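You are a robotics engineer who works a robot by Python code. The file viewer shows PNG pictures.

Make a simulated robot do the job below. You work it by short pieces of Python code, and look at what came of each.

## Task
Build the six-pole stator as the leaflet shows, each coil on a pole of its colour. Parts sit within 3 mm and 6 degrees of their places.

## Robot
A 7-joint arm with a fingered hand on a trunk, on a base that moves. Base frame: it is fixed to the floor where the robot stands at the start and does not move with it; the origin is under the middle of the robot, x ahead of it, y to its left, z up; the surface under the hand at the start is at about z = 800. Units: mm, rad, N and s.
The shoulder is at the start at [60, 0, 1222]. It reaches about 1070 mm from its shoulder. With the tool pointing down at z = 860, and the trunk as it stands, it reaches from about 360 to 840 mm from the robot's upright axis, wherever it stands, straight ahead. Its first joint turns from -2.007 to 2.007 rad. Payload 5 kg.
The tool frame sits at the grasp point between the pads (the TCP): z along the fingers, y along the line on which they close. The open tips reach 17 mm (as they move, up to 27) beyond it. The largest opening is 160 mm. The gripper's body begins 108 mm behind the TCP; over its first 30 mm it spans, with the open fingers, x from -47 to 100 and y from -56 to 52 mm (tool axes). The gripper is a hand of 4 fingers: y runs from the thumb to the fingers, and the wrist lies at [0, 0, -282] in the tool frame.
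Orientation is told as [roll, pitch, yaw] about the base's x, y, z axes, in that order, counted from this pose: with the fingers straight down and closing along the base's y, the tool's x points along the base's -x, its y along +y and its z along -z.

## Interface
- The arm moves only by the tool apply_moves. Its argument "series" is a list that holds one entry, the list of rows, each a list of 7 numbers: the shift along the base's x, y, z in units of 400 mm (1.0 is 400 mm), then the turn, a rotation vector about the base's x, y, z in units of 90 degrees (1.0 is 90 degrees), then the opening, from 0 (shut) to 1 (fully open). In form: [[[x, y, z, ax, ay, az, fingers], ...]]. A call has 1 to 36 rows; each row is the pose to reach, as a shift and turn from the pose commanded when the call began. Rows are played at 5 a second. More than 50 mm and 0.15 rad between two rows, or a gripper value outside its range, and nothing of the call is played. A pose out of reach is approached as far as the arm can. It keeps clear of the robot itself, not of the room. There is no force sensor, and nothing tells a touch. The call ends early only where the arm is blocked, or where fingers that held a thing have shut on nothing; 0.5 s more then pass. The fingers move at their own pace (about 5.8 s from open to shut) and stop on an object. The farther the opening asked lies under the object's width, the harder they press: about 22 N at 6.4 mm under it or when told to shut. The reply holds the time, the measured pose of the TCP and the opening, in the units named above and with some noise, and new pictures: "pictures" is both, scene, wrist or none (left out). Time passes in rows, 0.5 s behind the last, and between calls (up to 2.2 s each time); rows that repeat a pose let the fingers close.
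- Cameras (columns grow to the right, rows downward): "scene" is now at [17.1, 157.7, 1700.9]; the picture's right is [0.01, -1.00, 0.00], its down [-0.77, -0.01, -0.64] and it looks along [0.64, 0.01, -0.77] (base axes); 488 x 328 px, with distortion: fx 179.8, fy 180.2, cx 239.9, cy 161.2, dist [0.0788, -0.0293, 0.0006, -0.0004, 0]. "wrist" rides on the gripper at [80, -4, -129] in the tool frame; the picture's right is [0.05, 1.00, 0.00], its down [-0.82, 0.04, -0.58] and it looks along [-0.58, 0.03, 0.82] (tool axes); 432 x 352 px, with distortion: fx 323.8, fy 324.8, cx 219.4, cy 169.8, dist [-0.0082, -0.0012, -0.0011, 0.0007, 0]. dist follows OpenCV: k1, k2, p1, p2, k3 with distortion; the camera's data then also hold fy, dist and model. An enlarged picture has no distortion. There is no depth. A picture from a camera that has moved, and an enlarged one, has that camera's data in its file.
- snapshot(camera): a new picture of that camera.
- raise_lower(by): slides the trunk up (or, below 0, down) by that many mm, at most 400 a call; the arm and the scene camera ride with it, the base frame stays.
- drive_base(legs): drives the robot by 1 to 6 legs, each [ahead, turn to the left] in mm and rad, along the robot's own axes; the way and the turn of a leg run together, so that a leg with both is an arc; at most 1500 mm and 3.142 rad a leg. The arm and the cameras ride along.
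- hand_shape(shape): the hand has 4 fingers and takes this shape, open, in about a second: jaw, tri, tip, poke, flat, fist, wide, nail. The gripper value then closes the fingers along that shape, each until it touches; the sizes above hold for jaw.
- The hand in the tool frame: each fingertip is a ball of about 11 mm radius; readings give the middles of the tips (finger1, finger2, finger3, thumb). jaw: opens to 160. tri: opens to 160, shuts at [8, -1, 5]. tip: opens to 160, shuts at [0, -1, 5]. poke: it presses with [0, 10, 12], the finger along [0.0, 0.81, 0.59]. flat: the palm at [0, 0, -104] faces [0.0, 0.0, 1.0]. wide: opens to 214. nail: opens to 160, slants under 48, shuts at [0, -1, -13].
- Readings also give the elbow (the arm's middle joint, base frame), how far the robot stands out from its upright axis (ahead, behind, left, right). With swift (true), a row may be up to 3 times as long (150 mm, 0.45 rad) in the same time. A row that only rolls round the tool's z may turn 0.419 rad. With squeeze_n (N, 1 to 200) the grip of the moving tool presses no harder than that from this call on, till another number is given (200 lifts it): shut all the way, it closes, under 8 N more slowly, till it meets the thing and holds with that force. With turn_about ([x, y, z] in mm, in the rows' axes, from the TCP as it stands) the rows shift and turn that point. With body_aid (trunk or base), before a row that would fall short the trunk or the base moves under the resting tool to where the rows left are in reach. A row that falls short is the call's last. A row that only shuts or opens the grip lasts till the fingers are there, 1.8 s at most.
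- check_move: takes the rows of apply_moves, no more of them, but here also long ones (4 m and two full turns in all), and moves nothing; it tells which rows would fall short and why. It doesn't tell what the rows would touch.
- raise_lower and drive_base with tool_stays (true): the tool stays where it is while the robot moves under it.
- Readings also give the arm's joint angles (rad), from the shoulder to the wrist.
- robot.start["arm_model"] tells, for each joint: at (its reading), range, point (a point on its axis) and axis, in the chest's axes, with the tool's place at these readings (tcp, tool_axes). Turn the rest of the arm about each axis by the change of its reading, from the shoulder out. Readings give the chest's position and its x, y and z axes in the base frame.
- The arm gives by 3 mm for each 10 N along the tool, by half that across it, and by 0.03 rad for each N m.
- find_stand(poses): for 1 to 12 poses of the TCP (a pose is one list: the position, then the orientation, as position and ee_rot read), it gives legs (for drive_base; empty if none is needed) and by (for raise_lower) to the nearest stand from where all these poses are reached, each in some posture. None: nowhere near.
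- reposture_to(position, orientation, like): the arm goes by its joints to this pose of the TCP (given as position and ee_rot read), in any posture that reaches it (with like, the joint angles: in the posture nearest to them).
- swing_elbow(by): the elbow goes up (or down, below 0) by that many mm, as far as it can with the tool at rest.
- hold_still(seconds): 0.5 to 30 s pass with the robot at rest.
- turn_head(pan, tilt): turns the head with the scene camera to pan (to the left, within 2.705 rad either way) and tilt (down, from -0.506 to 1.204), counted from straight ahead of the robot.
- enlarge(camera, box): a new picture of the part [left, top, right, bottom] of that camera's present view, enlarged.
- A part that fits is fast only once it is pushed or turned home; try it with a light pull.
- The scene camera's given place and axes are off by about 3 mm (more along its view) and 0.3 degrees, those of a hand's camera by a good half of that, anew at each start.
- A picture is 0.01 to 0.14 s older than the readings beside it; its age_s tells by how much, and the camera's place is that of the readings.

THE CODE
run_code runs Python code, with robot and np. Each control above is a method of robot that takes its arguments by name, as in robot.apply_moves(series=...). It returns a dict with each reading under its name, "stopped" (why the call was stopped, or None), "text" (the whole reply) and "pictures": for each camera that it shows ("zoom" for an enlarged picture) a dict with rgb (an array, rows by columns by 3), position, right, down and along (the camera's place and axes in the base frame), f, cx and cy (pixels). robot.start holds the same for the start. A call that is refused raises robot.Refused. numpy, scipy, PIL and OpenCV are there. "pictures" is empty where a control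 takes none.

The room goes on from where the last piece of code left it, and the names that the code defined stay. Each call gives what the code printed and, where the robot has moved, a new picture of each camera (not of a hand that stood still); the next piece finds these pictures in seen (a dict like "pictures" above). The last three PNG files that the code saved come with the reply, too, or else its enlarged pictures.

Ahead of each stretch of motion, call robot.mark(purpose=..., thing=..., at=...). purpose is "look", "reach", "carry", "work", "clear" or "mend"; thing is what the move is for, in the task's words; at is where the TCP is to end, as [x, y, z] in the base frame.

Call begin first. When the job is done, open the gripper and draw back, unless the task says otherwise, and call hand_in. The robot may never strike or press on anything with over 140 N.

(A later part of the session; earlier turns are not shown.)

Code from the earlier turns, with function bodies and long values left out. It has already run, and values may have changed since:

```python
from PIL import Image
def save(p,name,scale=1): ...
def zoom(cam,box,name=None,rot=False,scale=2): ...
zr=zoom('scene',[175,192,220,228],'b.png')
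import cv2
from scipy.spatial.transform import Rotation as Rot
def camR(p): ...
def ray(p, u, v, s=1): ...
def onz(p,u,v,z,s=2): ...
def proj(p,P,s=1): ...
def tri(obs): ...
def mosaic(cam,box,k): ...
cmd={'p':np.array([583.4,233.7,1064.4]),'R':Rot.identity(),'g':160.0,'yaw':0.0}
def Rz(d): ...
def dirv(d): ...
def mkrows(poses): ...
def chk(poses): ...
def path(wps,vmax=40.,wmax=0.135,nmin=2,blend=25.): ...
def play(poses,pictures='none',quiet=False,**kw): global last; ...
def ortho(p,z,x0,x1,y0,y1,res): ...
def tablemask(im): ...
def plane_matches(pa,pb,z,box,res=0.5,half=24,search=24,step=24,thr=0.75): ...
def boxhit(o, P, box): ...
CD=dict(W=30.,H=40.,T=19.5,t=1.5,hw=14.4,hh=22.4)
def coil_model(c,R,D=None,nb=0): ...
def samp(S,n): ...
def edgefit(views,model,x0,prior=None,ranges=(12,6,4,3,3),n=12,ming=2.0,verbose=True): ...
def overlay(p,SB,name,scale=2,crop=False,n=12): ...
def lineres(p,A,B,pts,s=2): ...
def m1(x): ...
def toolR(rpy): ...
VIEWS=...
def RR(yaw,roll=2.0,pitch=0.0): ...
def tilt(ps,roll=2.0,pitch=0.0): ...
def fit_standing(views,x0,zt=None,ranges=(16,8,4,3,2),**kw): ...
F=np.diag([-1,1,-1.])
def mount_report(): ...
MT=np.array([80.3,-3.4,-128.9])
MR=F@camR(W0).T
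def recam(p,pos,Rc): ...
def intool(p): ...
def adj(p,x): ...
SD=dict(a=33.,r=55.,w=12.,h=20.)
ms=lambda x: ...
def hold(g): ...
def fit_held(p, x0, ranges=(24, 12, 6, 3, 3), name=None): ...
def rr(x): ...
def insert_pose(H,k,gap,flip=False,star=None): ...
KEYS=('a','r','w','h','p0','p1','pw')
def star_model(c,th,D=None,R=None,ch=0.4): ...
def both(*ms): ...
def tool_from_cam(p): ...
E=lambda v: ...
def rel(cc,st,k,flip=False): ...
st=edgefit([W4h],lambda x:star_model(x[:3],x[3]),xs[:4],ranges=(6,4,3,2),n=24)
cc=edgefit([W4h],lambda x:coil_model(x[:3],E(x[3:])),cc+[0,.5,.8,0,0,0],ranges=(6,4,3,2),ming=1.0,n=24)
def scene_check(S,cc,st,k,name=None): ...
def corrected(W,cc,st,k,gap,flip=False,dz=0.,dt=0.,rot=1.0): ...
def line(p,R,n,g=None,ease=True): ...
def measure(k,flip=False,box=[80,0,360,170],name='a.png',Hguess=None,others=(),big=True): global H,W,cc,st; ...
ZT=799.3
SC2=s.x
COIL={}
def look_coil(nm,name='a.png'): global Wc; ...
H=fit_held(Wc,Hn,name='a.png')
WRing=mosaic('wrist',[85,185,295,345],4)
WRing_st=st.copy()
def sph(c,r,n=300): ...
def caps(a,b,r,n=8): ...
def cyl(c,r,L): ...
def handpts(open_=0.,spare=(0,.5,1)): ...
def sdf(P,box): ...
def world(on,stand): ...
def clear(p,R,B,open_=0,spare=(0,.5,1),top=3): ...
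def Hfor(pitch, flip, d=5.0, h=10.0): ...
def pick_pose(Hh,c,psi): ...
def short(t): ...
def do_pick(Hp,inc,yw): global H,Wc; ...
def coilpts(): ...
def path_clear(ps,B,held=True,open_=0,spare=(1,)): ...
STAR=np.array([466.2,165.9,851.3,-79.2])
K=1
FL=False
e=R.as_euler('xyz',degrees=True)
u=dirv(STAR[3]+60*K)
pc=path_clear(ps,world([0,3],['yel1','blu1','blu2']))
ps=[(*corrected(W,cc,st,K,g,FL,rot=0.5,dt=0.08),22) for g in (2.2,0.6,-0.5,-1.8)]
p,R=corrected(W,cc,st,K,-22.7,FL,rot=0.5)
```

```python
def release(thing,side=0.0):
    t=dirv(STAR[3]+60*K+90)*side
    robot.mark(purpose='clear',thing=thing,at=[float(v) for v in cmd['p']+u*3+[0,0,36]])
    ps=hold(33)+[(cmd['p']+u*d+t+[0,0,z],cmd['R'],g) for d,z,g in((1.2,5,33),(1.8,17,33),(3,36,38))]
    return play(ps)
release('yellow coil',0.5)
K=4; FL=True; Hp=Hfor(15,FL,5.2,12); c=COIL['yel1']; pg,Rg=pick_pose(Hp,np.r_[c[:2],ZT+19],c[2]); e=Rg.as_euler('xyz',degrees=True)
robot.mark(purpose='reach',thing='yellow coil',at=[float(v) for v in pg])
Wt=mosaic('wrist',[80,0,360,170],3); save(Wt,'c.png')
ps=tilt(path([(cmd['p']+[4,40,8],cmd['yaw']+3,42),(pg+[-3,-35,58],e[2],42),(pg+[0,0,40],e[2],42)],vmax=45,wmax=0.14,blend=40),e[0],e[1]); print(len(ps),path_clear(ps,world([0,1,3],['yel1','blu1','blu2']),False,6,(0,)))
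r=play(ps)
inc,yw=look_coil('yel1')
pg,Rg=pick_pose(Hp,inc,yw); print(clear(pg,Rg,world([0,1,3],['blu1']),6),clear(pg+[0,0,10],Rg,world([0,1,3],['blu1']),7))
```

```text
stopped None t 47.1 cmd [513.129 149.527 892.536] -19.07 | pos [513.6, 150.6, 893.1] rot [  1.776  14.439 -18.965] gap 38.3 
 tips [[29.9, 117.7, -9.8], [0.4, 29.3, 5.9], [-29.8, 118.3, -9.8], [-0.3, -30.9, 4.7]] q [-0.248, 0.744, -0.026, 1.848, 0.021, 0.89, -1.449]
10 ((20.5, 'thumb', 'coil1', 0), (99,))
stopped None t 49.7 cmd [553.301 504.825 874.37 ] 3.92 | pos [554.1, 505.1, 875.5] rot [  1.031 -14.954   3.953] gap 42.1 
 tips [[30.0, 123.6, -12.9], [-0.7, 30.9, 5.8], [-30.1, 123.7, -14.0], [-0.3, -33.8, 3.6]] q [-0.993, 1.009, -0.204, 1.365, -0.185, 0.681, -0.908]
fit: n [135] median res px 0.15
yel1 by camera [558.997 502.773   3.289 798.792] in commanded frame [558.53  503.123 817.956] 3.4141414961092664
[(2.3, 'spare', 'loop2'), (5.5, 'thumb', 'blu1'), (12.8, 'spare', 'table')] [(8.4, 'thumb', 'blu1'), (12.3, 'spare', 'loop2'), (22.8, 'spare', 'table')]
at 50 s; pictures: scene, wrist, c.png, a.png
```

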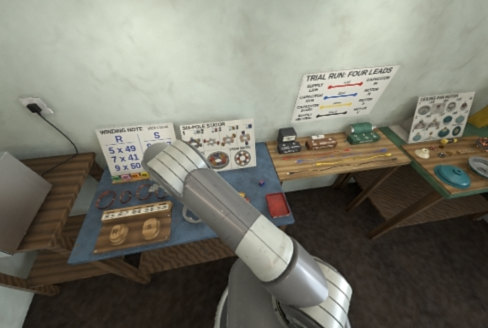

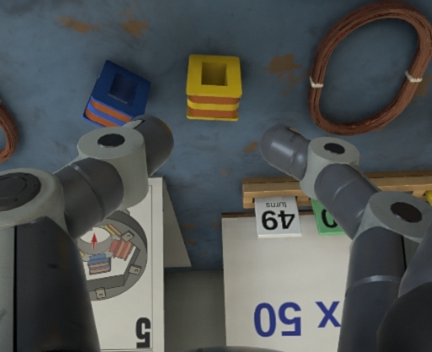

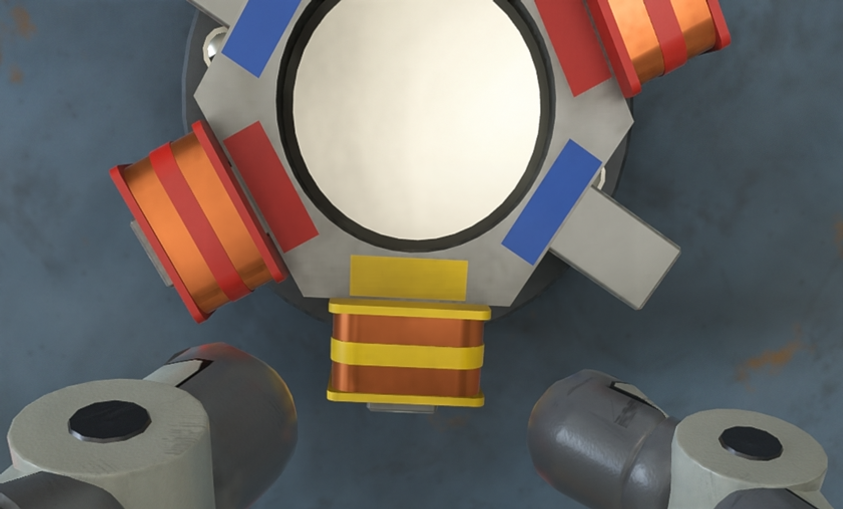

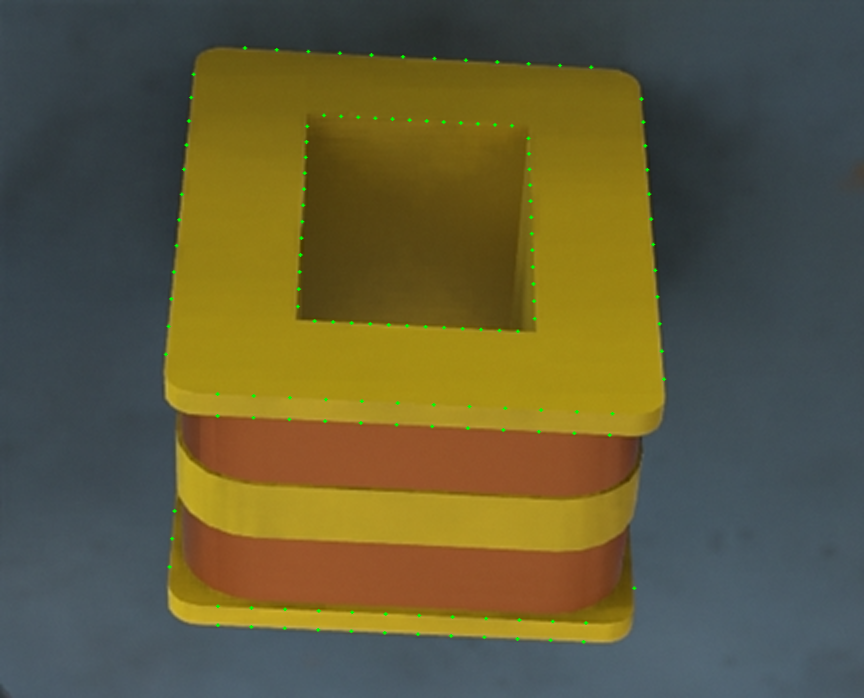

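```python
ib,yb=look_coil('blu1','c.png'); COIL['blu1']=np.r_[ib[:2],yb]
do_pick(Hp,inc,yw)
```

```text
fit: n [155] median res px 0.31
blu1 by camera [575.042 445.77  -27.456 798.463] in commanded frame [574.574 446.119 817.627] -27.330380964691386
stopped None t 52.2 cmd [552.207 503.473 834.726] 3.41 | pos [553.3, 504.4, 834.7] rot [  1.089 -14.725   3.438] gap 26.6 
 tips [[29.7, 104.4, -0.5], [-0.4, 22.5, 5.0], [-29.5, 107.8, -1.2], [0.4, -25.7, 4.0]] q [-0.99, 1.08, -0.199, 1.344, -0.173, 0.625, -0.871]
fit: n [106] median res px 0.13
planned [  1.917  -1.026 -17.135  -1.035  14.998  -0.268] held [  1.893  -0.455 -16.41   -1.359  16.638  -0.743]
at 52 s; pictures: scene, wrist, c.png, a.png
```

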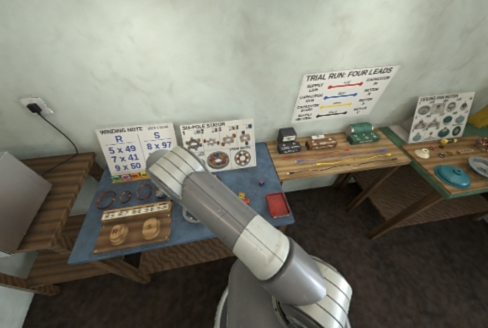

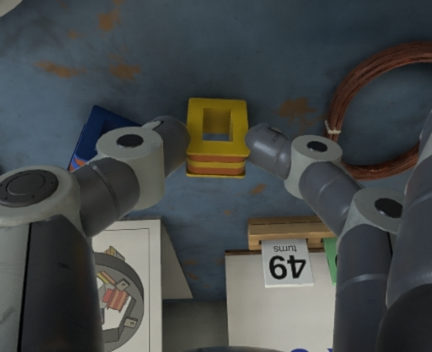

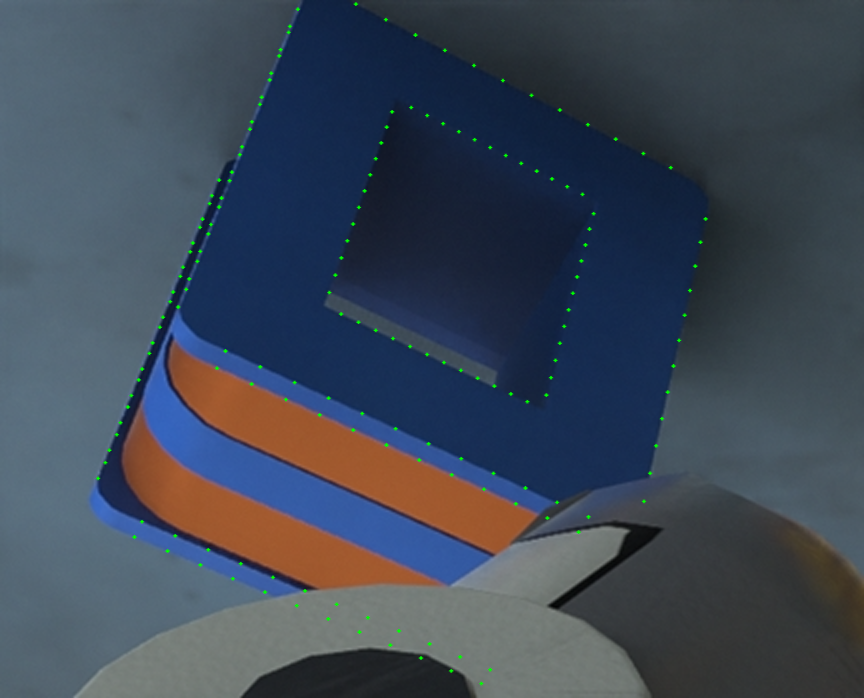

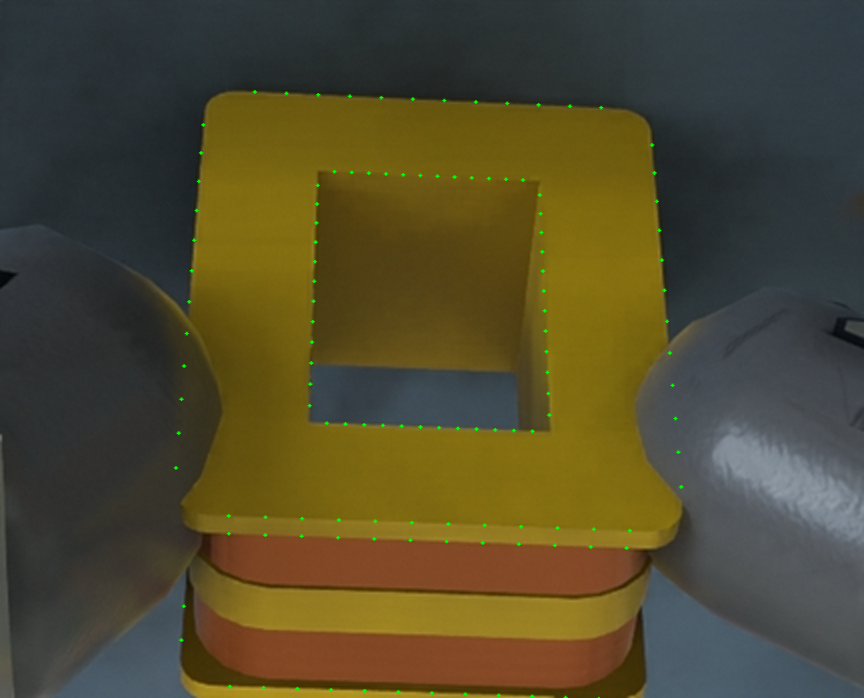

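```python
p,R=insert_pose(H,K,4,FL); e=R.as_euler('xyz',degrees=True); u=dirv(STAR[3]+60*K)
ps=tilt(path([(cmd['p']+[-8,0,50],cmd['yaw'],22),(p+u*20+[8,55,22],e[2]+2,22),(p+u*14+[0,0,1],e[2],22),(p,e[2],22)],vmax=42,blend=25),e[0],e[1]); pc=path_clear(ps,world([0,1,3],['blu1','blu2'])); print(len(ps),pc)
print('at home',clear(*insert_pose(H,K,-21.6,FL),world([0,1,3],[]))); t=chk(ps); print(short(t))
assert pc[0][0]>2 and pc[1][0]>3 and t.startswith('every')
robot.mark(purpose='carry',thing='yellow coil',at=[float(v) for v in insert_pose(H,K,-21.6,FL)[0]])
r=play(ps); FB=[115,90,315,300]; measure(K,FL,box=FB,others=(0,1,3))
```

```text
12 ((11.0, 'spare', 'loop2', 0), (4.3, 'star8', 11))
at home [(1.4, 'finger', 'coil3'), (3.8, 'thumb', 'star11'), (3.8, 'thumb', 'star9')]
every row is in reach
stopped None t 55.1 cmd [395.331 190.654 855.486] -18.83 | pos [395.7, 190.2, 857.1] rot [  1.203 -16.673 -18.621] gap 26.6 
 tips [[30.6, 107.5, -0.4], [0.5, 22.6, 5.9], [-30.2, 98.9, 2.4], [0.4, -25.7, 4.0]] q [-1.08, 0.668, -0.407, 2.428, 0.017, -0.079, -0.454]
fit: n [825] median res px 0.38
fit: n [260] median res px 0.2
star [464.561 164.755 852.682 -79.637] held [  1.894  -0.258 -16.53   -1.783  16.663  -0.778] 
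REL gap,tang,z / roll,pitch,yaw [ 1.546 -0.284  0.669] [ 0.554 -0.044  0.515]
at 55 s; pictures: scene, wrist, a.png
```

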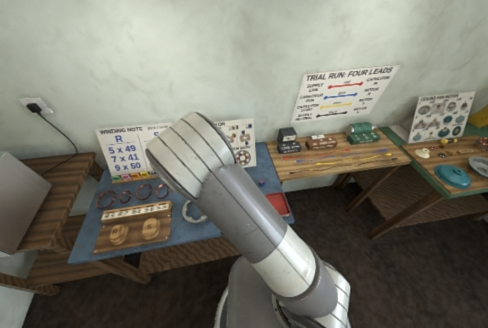

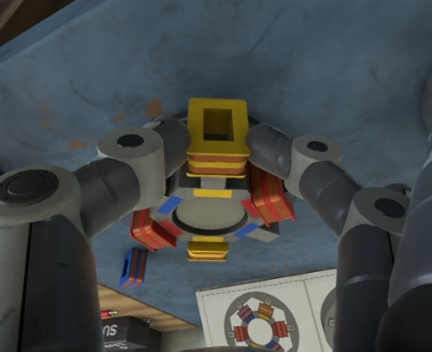

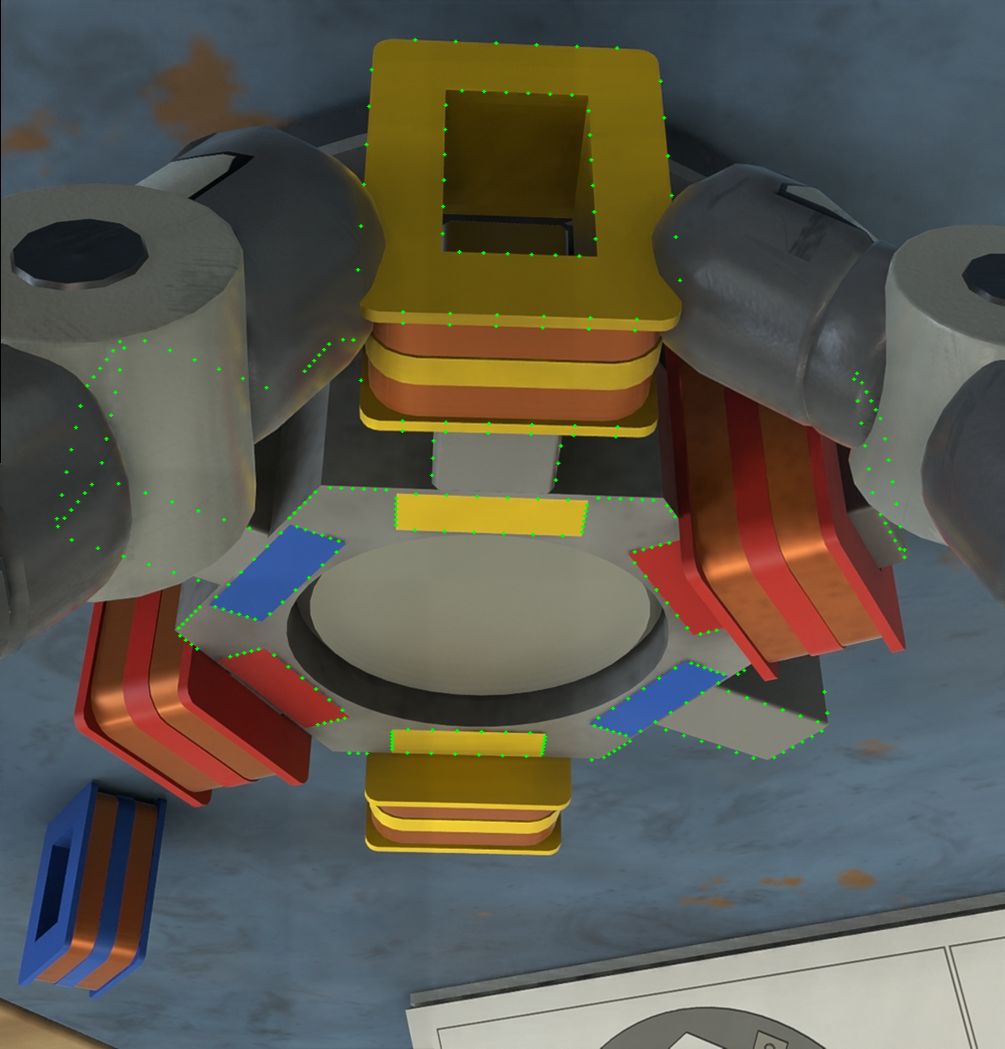

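```python
def handmask(Wp,grow=14):
    q=recam(Wp,F@MT,F@MR); m=np.zeros(Wp['rgb'].shape[:2],'uint8')
    prims=[caps((0,21.5,7),(0,42.7,-10.5),10.5),cyl((0,42.7,-10.5),10.8,11),caps((0,42.7,-10.5),(0,57.3,-49.7),10.5,5),caps((0,-25,4.5),(0,-35.8,-17.3),12.5),cyl((0,-35.8,-17.3),13.2,13.5),caps((0,-35.8,-17.3),(0,-59,-52),13,5)]
    for P in prims: cv2.fillConvexPoly(m,cv2.convexHull(proj(q,P@F).astype(np.int32)),255)
    return cv2.dilate(m,np.ones((grow,grow),'uint8'))
def star_model(c,th,D=None,R=None,ch=0.4):
    D=D or SD; a,r,w,h,p0,p1,pw=[D[k] for k in KEYS]; pz=D.get('pz',0); S=[];B=[]; e=0.02; k=a*np.tan(np.pi/6)
    for i in range(6):
        M=Rz(th+60*i).as_matrix()
        if R is not None: M=R.as_matrix()@M
        L=[]
        for z,zz in ((0,-ch),(-h,-h+ch)):
            L.append([[r,-w/2+.8,zz],[r,w/2-.8,zz]])
            for s in(-1,1):
                L.append([[a+1,s*w/2,zz],[r-.8,s*w/2,zz]]); L.append([[a,s*(pw+.5),z],[a,s*(k-.5),z]])
        for s in(-1,1):
            L.append([[r-.15,s*(w/2-.15),-.8],[r-.15,s*(w/2-.15),-h+.8]]); L.append([[p0+.4,s*pw,pz],[p1-.4,s*pw,pz]])
        for q in(p0,p1): L.append([[q,-pw+.5,pz],[q,pw-.5,pz]])
        S+=list(np.array(L)@M.T+c)
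        B.append((M,c+M@[r/2,0,-h/2],np.array([r/2-.3,w/2-.3,h/2-.3]))); B.append((M,c+M@[a/2,0,-h/2],np.array([a/2,k,h/2])-e))
    return np.array(S),B
W['mask']=handmask(W); oc0=list(W['occ']); W['occ']=oc0+coil_model(cc[:3],E(cc[3:]))[1]
m=lambda x:star_model(x[:3],x[3],dict(SD,pz=x[4],p0=x[5],p1=x[6],pw=x[7]))
x=edgefit([W],m,np.r_[st,0.1,SD['p0'],SD['p1'],11],ranges=(3,3,2,2),n=24); print(x,rel(cc,x[:4],K,FL))
m2=lambda x:star_model(x[:3],x[3],dict(SD,pz=x[4],p0=x[5],p1=x[6],pw=x[7]),R=E([x[8],x[9],0]))
x2_=edgefit([W],m2,np.r_[x,0,0],ranges=(3,2,2),n=24); print(x2_)
for i in(5,11,14):
    v=VIEWS[i]; q=dict(v['p']); q['mask']=handmask(q); q['occ']=q['occ']+coil_model(v['cc'][:3],E(v['cc'][3:]))[1]
    print(i,edgefit([q],m,np.r_[v['st'],0.1,SD['p0'],SD['p1'],11],ranges=(3,3,2,2),n=24),v['st'])
zh=zoom('wrist',[182,104,254,163]); im=Image.fromarray(zh['rgb']).crop((100,110,330,260)).resize((1150,750),Image.BICUBIC); a=(np.asarray(im).astype(float)/255)**0.55*255; a=a.astype('uint8').copy()
th=x[3]+60*K
for P,col in(([x[:3]+Rz(th).apply([SD['r']-.2,s,-22+.2]) for s in np.linspace(-7,7,8)],(255,0,0)),([cc[:3]+E(cc[3:]).apply([9,s,-11.275]) for s in np.linspace(-7.275,7.275,8)],(0,255,0))):
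    for uu,vv in proj(zh,P): cv2.circle(a,(int((uu+.5-100)*5),int((vv+.5-110)*5)),3,col,-1)
Image.fromarray(a).save('a.png')
```

```text
fit: n [825] median res px 0.24
[464.216 164.883 852.637 -79.63    0.282  25.829  33.282  10.983] (array([ 1.179, -0.286,  0.714]), array([ 0.554, -0.044,  0.508]))
fit: n [820] median res px 0.14
[464.33  164.838 852.566 -79.682   0.279  25.816  33.299  10.98   -0.133  -0.031]
fit: n [646] median res px 0.12
5 [463.951 166.452 852.395 -79.391   0.737  25.71   33.152  10.924] [463.971 166.411 852.317 -79.371]
fit: n [566] median res px 0.15
11 [467.888 167.241 851.646 -79.361   1.099  25.648  33.087  10.9  ] [467.839 167.235 851.65  -79.392]
fit: n [491] median res px 0.24
14 [465.317 165.341 851.219 -79.037   0.614  25.832  33.269  10.953] [465.276 165.417 851.306 -79.131]
at 55 s; pictures: a.png
```

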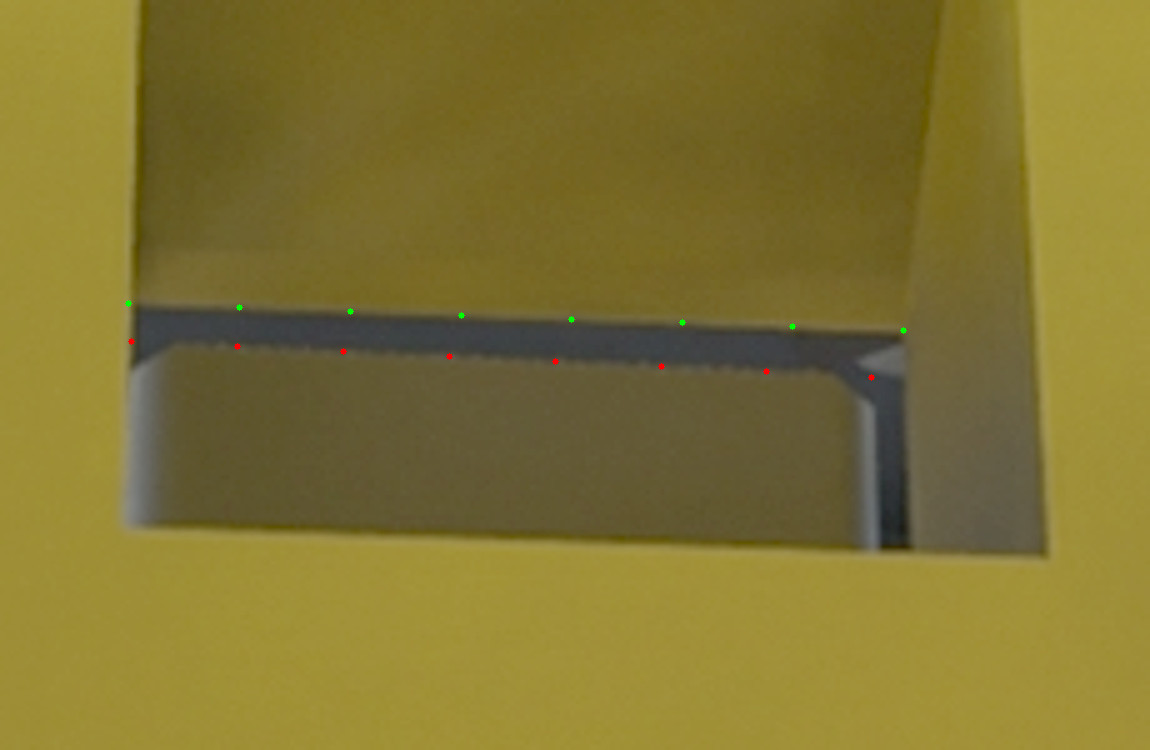

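```python
SD.update(pz=0.3,p0=25.82,p1=33.29,pw=10.98); st=x[:4].copy()
_mos=mosaic
def measure(k,flip=False,box=None,name='a.png',others=()):
    global W,cc,st,H
    box=box or (FB if flip else [80,0,360,170])
    W=mosaic('wrist',box,5); W['mask']=handmask(W,4); pt,Rt=tool_from_cam(W); Hh=H
    c0=np.r_[pt+Rt.apply(Hh[:3]),(Rt*E(Hh[3:])).as_euler('xyz',degrees=True)]
    oc=sum([coil_model(STAR[:3]+dirv(STAR[3]+60*j)*43.2-[0,0,11],Rz(STAR[3]+60*j),dict(CD,W=33,H=41,T=21))[1] for j in others],[])
    W['occ']=coil_model(c0[:3],E(c0[3:]))[1]+oc
    s2=edgefit([W],lambda x:star_model(np.r_[x,STAR[2]],STAR[3]),STAR[:2],ranges=(40,30,16),verbose=False)
    st=edgefit([W],lambda x:star_model(x[:3],x[3]),np.r_[s2,STAR[2:]],ranges=(12,6,4,3,2),n=24)
    W['occ']=star_model(st[:3],st[3],dict(SD,r=56.2,w=15,h=22.6))[1]+oc
    c3=edgefit([W],lambda x:coil_model(x,E(c0[3:])),c0[:3],ranges=(16,8),ming=1.2,verbose=False)
    cc=edgefit([W],lambda x:coil_model(x[:3],E(x[3:])),np.r_[c3,c0[3:]],ranges=(8,5,3,2),ming=1.0,n=24); W['occ']=oc
    H=np.r_[Rt.inv().apply(cc[:3]-pt),(Rt.inv()*E(cc[3:])).as_euler('xyz',degrees=True)]
    print('star',st,'held',H,'\nREL gap,tang,z / roll,pitch,yaw',*rel(cc,st,k,flip))
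    overlay(W,both(coil_model(cc[:3],E(cc[3:])),star_model(st[:3],st[3])),name,1,n=6)
    VIEWS.append(dict(p={k_:v for k_,v in W.items() if k_ not in('_g','mask')},rd=last,cmd=(cmd['p'].copy(),cmd['R']),st=st.copy(),cc=cc.copy()))
ps=[(*corrected(W,cc,st,K,g,FL,rot=0.6,dt=-0.05,dz=0.05),22) for g in (0.8,0.1,-0.8,-2.0)]
r=play(ps); measure(K,FL,others=(0,1,3))
```

```text
stopped None t 56.3 cmd [398.237 189.361 854.814] -19.24 | pos [398.6, 188.9, 856.8] rot [  1.146 -16.673 -19.137] gap 26.6 
 tips [[30.6, 107.5, -0.4], [0.5, 22.6, 5.9], [-30.2, 98.9, 2.4], [0.4, -25.7, 4.0]] q [-1.077, 0.67, -0.408, 2.426, 0.019, -0.077, -0.45]
fit: n [812] median res px 0.24
fit: n [247] median res px 0.17
star [464.473 165.196 852.786 -79.66 ] held [  1.892  -0.257 -16.523  -1.842  16.655  -0.821] 
REL gap,tang,z / roll,pitch,yaw [-0.377  0.444 -0.028] [0.443 0.044 0.077]
at 56 s; pictures: scene, wrist, a.png
```

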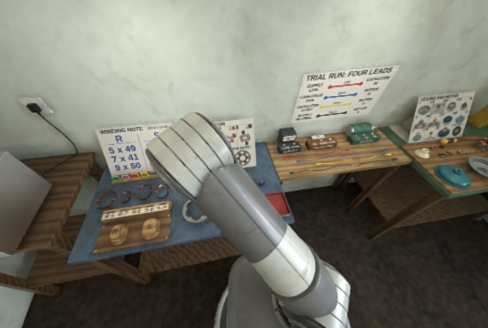

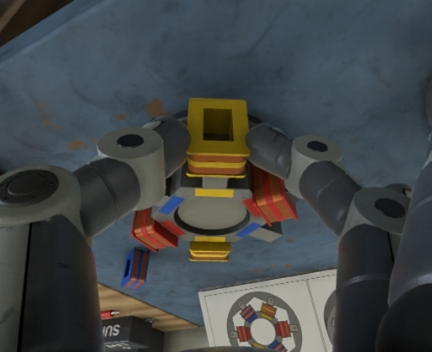

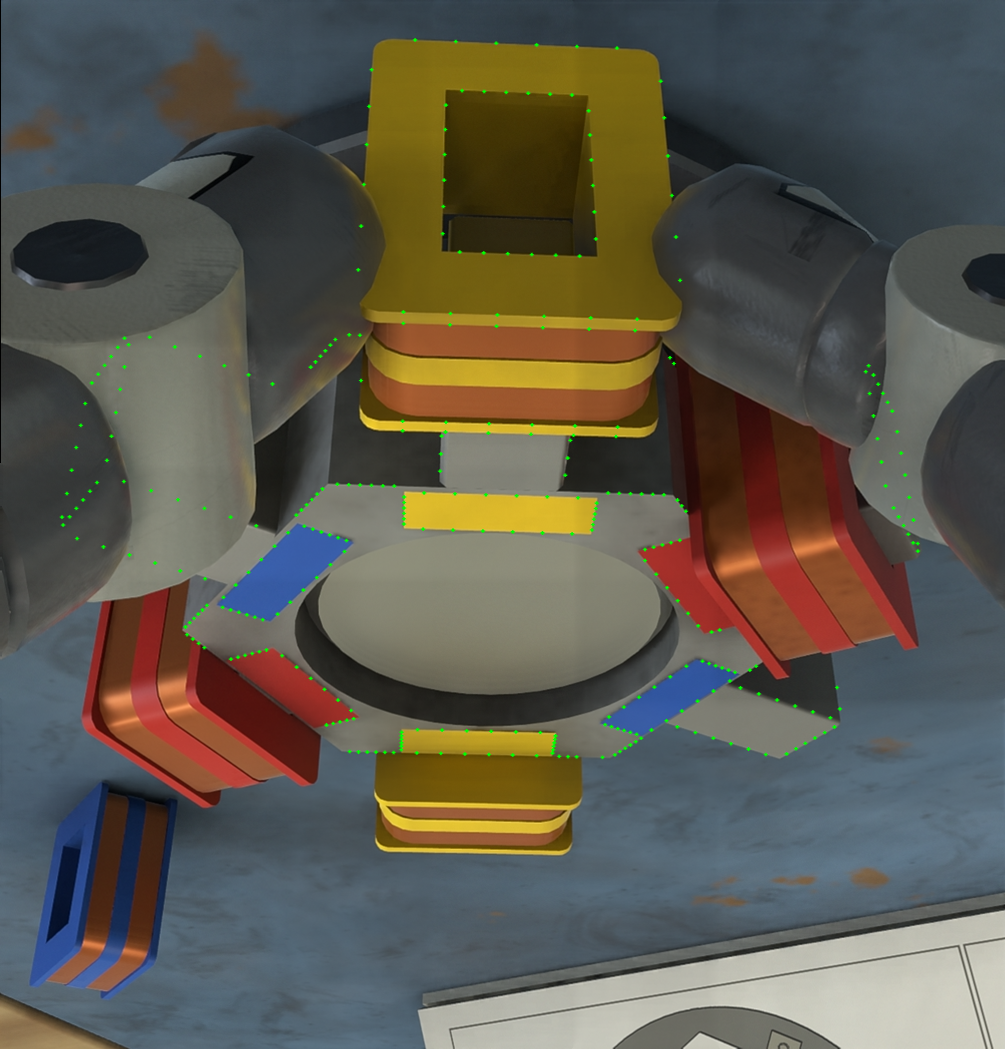

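```python
ps=[(*corrected(W,cc,st,K,g,FL,rot=0.4,dt=0.1),22) for g in (-0.8,-1.8,-3.2)]
r=play(ps); measure(K,FL,others=(0,1,3))
if rel(cc,st,K,FL)[0][0]<-1.8:
    p,R=corrected(W,cc,st,K,-22.7,FL,rot=0.5)
    robot.mark(purpose='work',thing='yellow coil',at=[float(v) for v in p])
    r=play(line(p,R,6)); measure(K,FL,others=(0,1,3))
```

```text
stopped None t 57.2 cmd [401.002 188.697 854.846] -19.32 | pos [402.0, 188.2, 854.9] rot [  1.662 -16.558 -19.137] gap 26.6 
 tips [[30.6, 107.5, -0.4], [0.5, 22.6, 5.9], [-30.2, 98.9, 2.4], [0.4, -25.7, 4.0]] q [-1.051, 0.668, -0.394, 2.423, 0.01, -0.086, -0.454]
fit: n [723] median res px 0.23
fit: n [246] median res px 0.15
star [466.721 165.644 851.88  -79.638] held [  1.967  -0.245 -16.493  -1.884  16.313  -0.859] 
REL gap,tang,z / roll,pitch,yaw [-3.871 -0.125 -0.241] [0.064 0.217 0.013]
stopped None t 58.6 cmd [418.718 182.235 855.116] -19.34 | pos [419.2, 182.2, 855.8] rot [  1.662 -16.558 -19.137] gap 26.6 
 tips [[30.6, 107.5, -0.4], [0.5, 22.6, 5.9], [-30.2, 98.9, 2.4], [0.4, -25.7, 4.0]] q [-0.991, 0.672, -0.382, 2.396, -0.021, -0.075, -0.475]
fit: n [583] median res px 0.2
fit: n [198] median res px 0.18
star [465.605 165.028 851.585 -79.576] held [  1.919  -0.242 -16.585  -1.978  16.506  -1.001] 
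REL gap,tang,z / roll,pitch,yaw [-21.355   0.151  -0.179] [ 0.063 -0.117 -0.028]
at 59 s; pictures: scene, wrist, a.png
```

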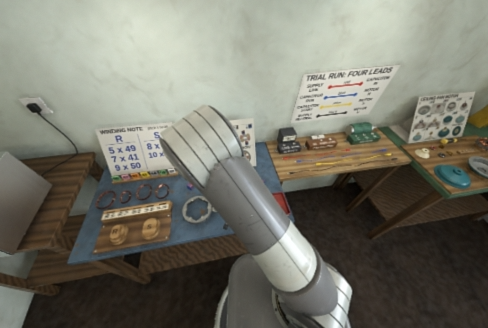

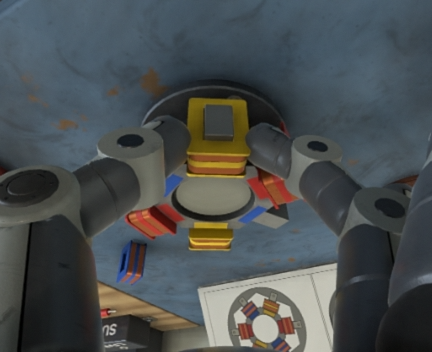

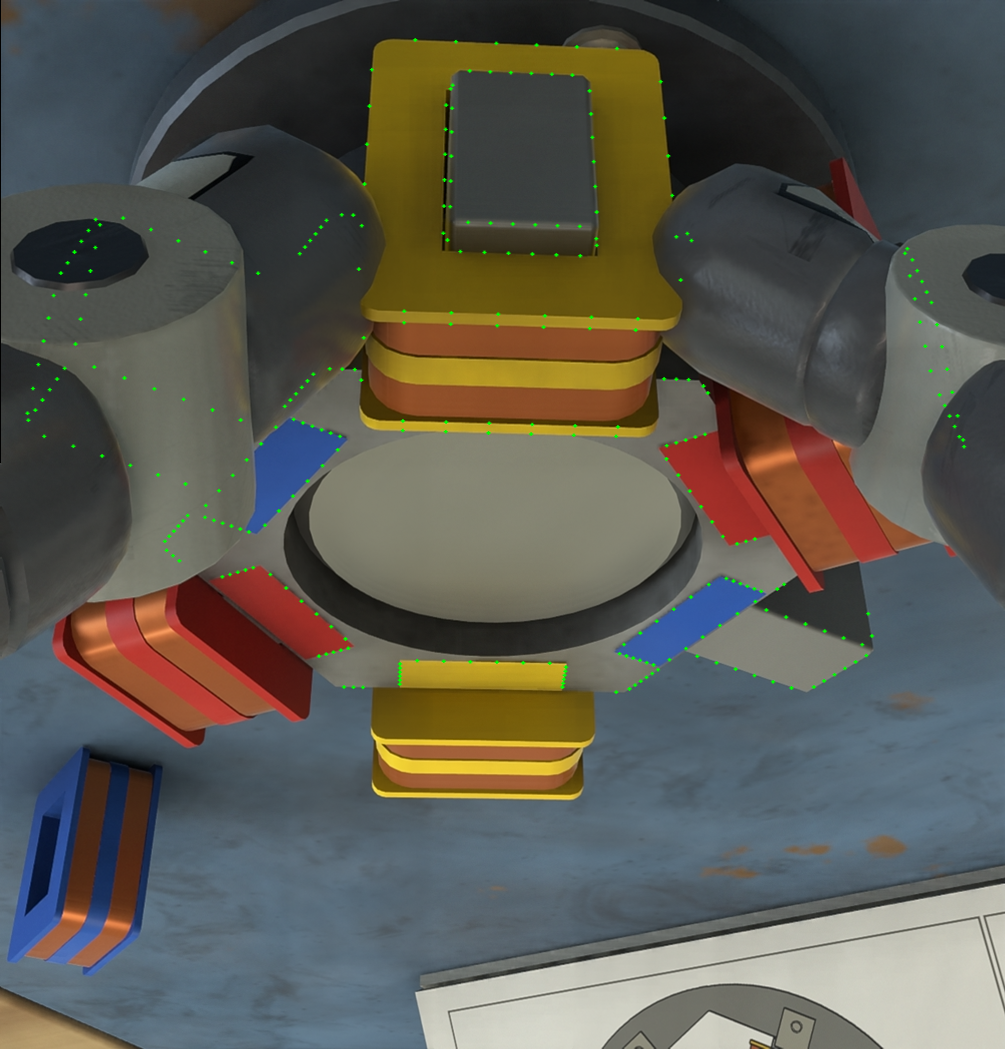

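```python
Hp=Hfor(16,True,5.3,12); c=COIL['blu1']; pg,Rg=pick_pose(Hp,np.r_[c[:2],ZT+19],c[2]); e=Rg.as_euler('xyz',degrees=True)
print(clear(pg,Rg,world([0,1,3,4],[]),6))
H5=Hp+[0,.5,.5,-.4,1.6,-.4]; p,R=insert_pose(H5,5,6,True); u5=dirv(STAR[3]+300)
print(clear(*insert_pose(H5,5,-21.6,True),world([0,1,3,4],[])))
t=chk([(cmd['p']+[0,0,40],cmd['R'],40),(pg+[0,0,50],Rg,40),(pg,Rg,40),(pg+[0,0,70],Rg,40),(p+u5*5+[0,0,50],R,40),(p+u5*6,R,40),(*insert_pose(H5,5,-23,True),40)]); print(t)
```

```text
[(5.9, 'spare', 'rack'), (11.7, 'spare', 'loop2'), (12.6, 'spare', 'table')]
[(1.8, 'finger', 'coil4'), (2.2, 'thumb', 'coil0'), (4.0, 'thumb', 'star1')]
would fall short: row 5 (row 5: joint 4 at its end (1 is at the shoulder); short by 13.0 mm and 0.035 rad; another posture of the arm reaches the last pose; with body_aid the robot looks for a place from which the rows are in reach)
fingertips at the last pose, as now bent (base frame): [[337.0, 196.0, 850.0], [416.0, 153.0, 851.0], [387.0, 228.0, 864.0], [447.0, 117.0, 852.0]]
at 59 s; pictures: scene, wrist
```

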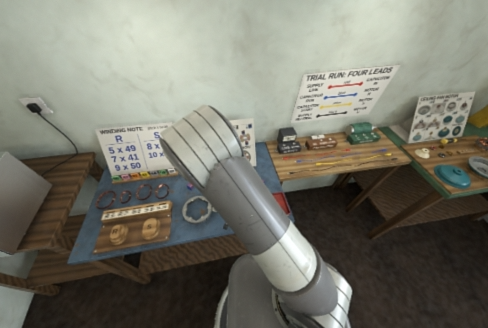

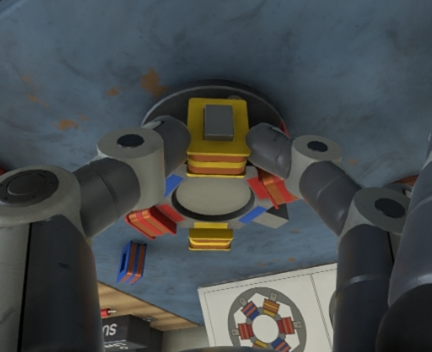

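```python
release('yellow coil',0.5)
Wt=mosaic('wrist',[110,60,320,260],3); save(Wt,'c.png')
K=5; FL=True
robot.mark(purpose='reach',thing='blue coil',at=[float(v) for v in pg])
ps=tilt(path([(cmd['p']+[22,35,8],cmd['yaw']-1,42),(pg+[-18,-30,56],e[2],42),(pg+[0,0,40],e[2],42)],vmax=45,wmax=0.14,blend=40),e[0],e[1]); print(len(ps),path_clear(ps,world([0,1,3,4],['blu1','blu2']),False,6,(0,)))
r=play(ps)
inc,yw=look_coil('blu1')
pg,Rg=pick_pose(Hp,inc,yw); print(clear(pg,Rg,world([0,1,3,4],[]),6))
```

```text
stopped None t 60.3 cmd [415.72  182.749 891.116] -19.34 | pos [415.6, 182.7, 891.4] rot [  1.662 -16.558 -19.137] gap 36.8 
 tips [[29.8, 121.5, -12.3], [0.2, 29.2, 5.5], [-29.9, 117.1, -8.3], [-0.2, -30.9, 4.4]] q [-1.04, 0.564, -0.435, 2.426, -0.054, 0.017, -0.508]
9 ((19.4, 'thumb', 'coil4', 0), (99,))
stopped None t 62.6 cmd [569.168 449.731 874.35 ] -27.33 | pos [568.4, 450.2, 877.1] rot [  0.974 -15.986 -27.445] gap 41.3 
 tips [[30.4, 122.3, -12.6], [0.6, 30.6, 6.6], [-29.5, 125.2, -15.4], [0.1, -33.0, 4.3]] q [-1.086, 1.042, -0.401, 1.363, -0.096, 0.815, -0.506]
fit: n [136] median res px 0.23
blu1 by camera [575.584 446.671 -27.848 799.634] in commanded frame [576.589 445.344 816.555] -27.706011465420403
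[(3.7, 'spare', 'rack'), (10.6, 'spare', 'loop2'), (10.9, 'spare', 'table')]
at 63 s; pictures: scene, wrist, c.png, a.png
```

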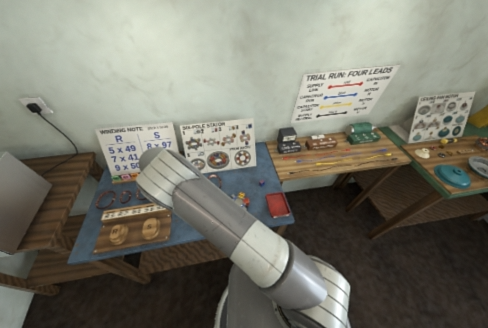

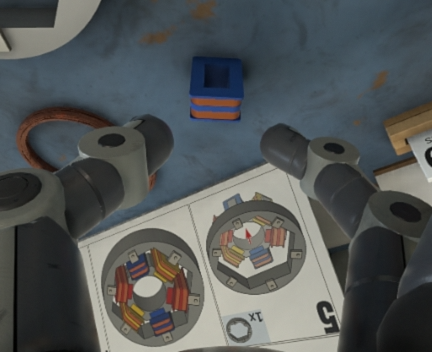

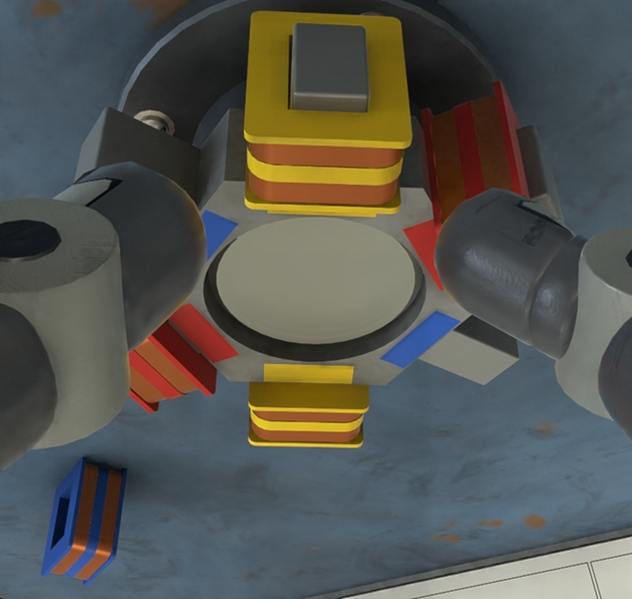

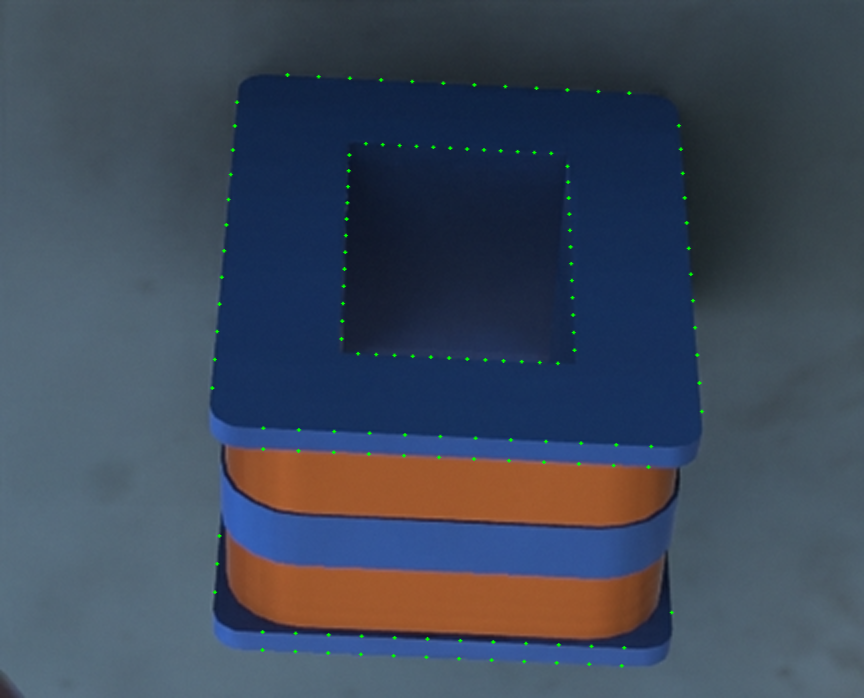

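```python
do_pick(Hp,inc+[0,0,0.5],yw)
```

```text
stopped None t 65.1 cmd [571.206 448.991 833.805] -27.71 | pos [572.0, 450.4, 833.9] rot [  0.974 -15.871 -28.018] gap 27.9 
 tips [[30.7, 110.8, -2.7], [0.0, 23.9, 5.1], [-30.4, 111.7, -5.2], [0.1, -23.8, 3.3]] q [-1.066, 1.121, -0.386, 1.325, -0.077, 0.766, -0.475]
fit: n [119] median res px 0.25
planned [  1.787  -1.027 -17.194  -1.04   15.997  -0.287] held [  0.01    0.086 -15.129  -1.235  16.404  -0.556]
at 65 s; pictures: scene, wrist, a.png
```

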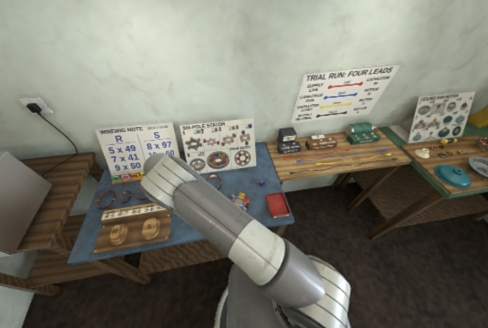

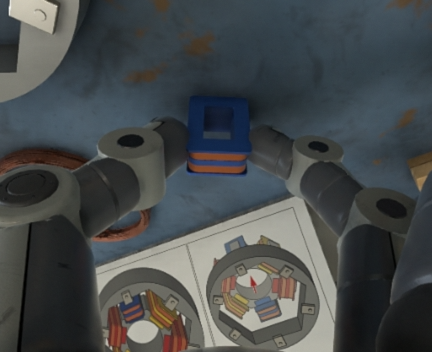

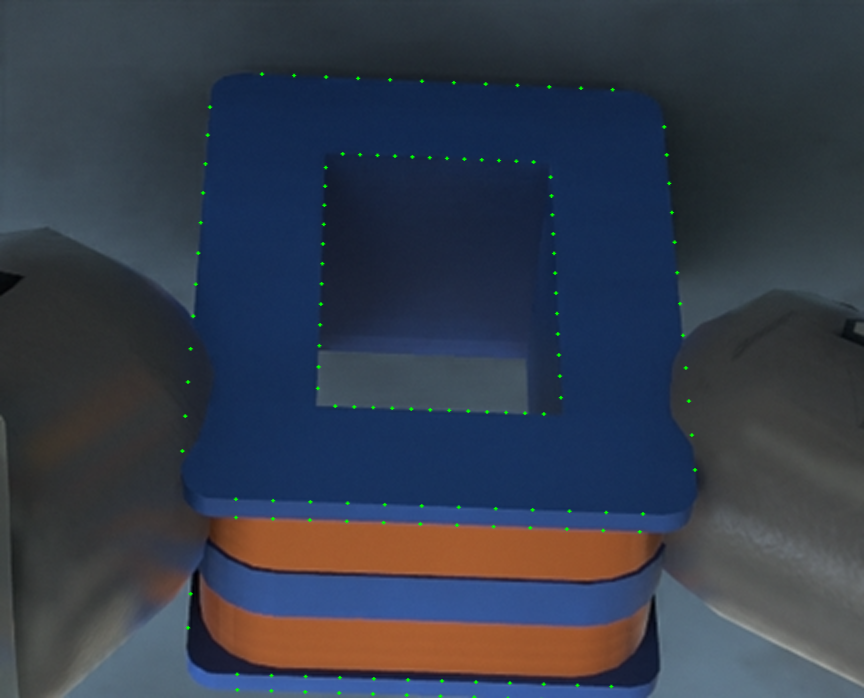

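```python
Hm=H.copy(); Hm[1]=-1.6
for g in(-21.6,-21,-20.5): print(g,clear(*insert_pose(Hm,5,g,True),world([0,1,3,4],[])),clear(*insert_pose(Hm,5,g,True),world([0,1,3,4],[]),3,top=2))
RD=dict(A=56.,Ro=74.,h=22.,t0=53.,t1=68.,tw=6.,tt=2.); RK=tuple(RD)
def ring_model(c,R,D=None):
    # c: centre of the top face
    D=D or RD; A,Ro,h,t0,t1,tw,tt=[D[k] for k in RK]; k=A*np.tan(np.pi/6); S=[];B=[]
    for i in range(6):
        M=(R*Rz(60*i)).as_matrix(); L=[]
        for s in(-1,1):
            L.append([[A,s*(tw+1.5),0],[A,s*(k-1),0]]); L.append([[A,s*.5,-h],[A,s*(k-1),-h]]); L.append([[t0+.6,s*tw,tt-.2],[t1-.6,s*tw,tt-.2]])
        for q in(t0,t1): L.append([[q,-tw+.6,tt-.2],[q,tw-.6,tt-.2]])
        for a in(-24,-8,8,24): L.append([[Ro*np.cos(np.radians(a+d)),Ro*np.sin(np.radians(a+d)),0] for d in(-2,2)])
        S+=list(np.array(L)@M.T+c)
        B.append((M,c+M@[(A+66)/2,0,-h/2],np.array([(66-A)/2,k,h/2])-.05)); B.append((M,c+M@[(t0+t1)/2,0,tt/2],np.array([(t1-t0)/2,tw,tt/2])-.3))
    return np.array(S),B
zra=adj(zr,SC2); P=np.array([onz(zra,u_,v_,ZT+22) for u_,v_ in [(495,100),(681,184),(675,394),(464,522),(267,426),(291,215)]]); c=P.mean(0); a0=np.degrees(np.arctan2(*(P[0]-P[3])[1::-1]))-30; print(c,a0,np.linalg.norm(P-c,axis=1)*.866)
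mr=lambda x:ring_model(np.r_[x[:2],ZT+22],Rz(x[2]),dict(zip(RK,x[3:])))
xr=edgefit([zra],mr,np.r_[c[:2],a0,[RD[k] for k in RK]],ranges=(6,4,3,2,2),prior=[9,9,9,9,9,9,9,9,9,1]); print(xr); overlay(zra,mr(xr),'b.png',n=4)
Wr=adj(WRing,np.r_[STAR[:3]-WRing_st[:3],0,0,0]); Wr['mask']=handmask(WRing)
x3=edgefit([Wr],lambda x:mr(np.r_[x,xr[3:]]),xr[:3],ranges=(12,8,5))
xw=edgefit([Wr],mr,np.r_[x3,xr[3:]],ranges=(6,4,3,2,2),prior=[9,9,9,9,9,9,9,9,9,1]); print(xw); overlay(Wr,mr(xw),'a.png',1.5,n=4)
```

```text
-21.6 [(0.2, 'finger', 'coil4'), (0.7, 'thumb', 'coil0'), (1.4, 'thumb', 'star1')] [(-0.9, 'thumb', 'coil0'), (-0.4, 'finger', 'coil4')]
-21 [(0.6, 'finger', 'coil4'), (1.2, 'thumb', 'coil0'), (2.0, 'thumb', 'star1')] [(-0.4, 'thumb', 'coil0'), (0.1, 'finger', 'coil4')]
-20.5 [(0.8, 'finger', 'coil4'), (1.6, 'thumb', 'coil0'), (2.5, 'thumb', 'star1')] [(0.1, 'thumb', 'coil0'), (0.5, 'finger', 'coil4')]
[440.965 382.574 821.3  ] -24.448694804477512 [56.428 56.445 56.441 56.204 56.525 56.317]
fit: n [788] median res px 0.09
[441.08  382.859 -24.243  56.474  74.252  21.807  53.395  67.907   5.845   2.56 ]
fit: n [745] median res px 0.48
fit: n [723] median res px 0.27
[442.257 382.09  -24.359  56.492  74.103  21.974  53.389  67.989   5.979   2.863]
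at 65 s; pictures: b.png, a.png
```

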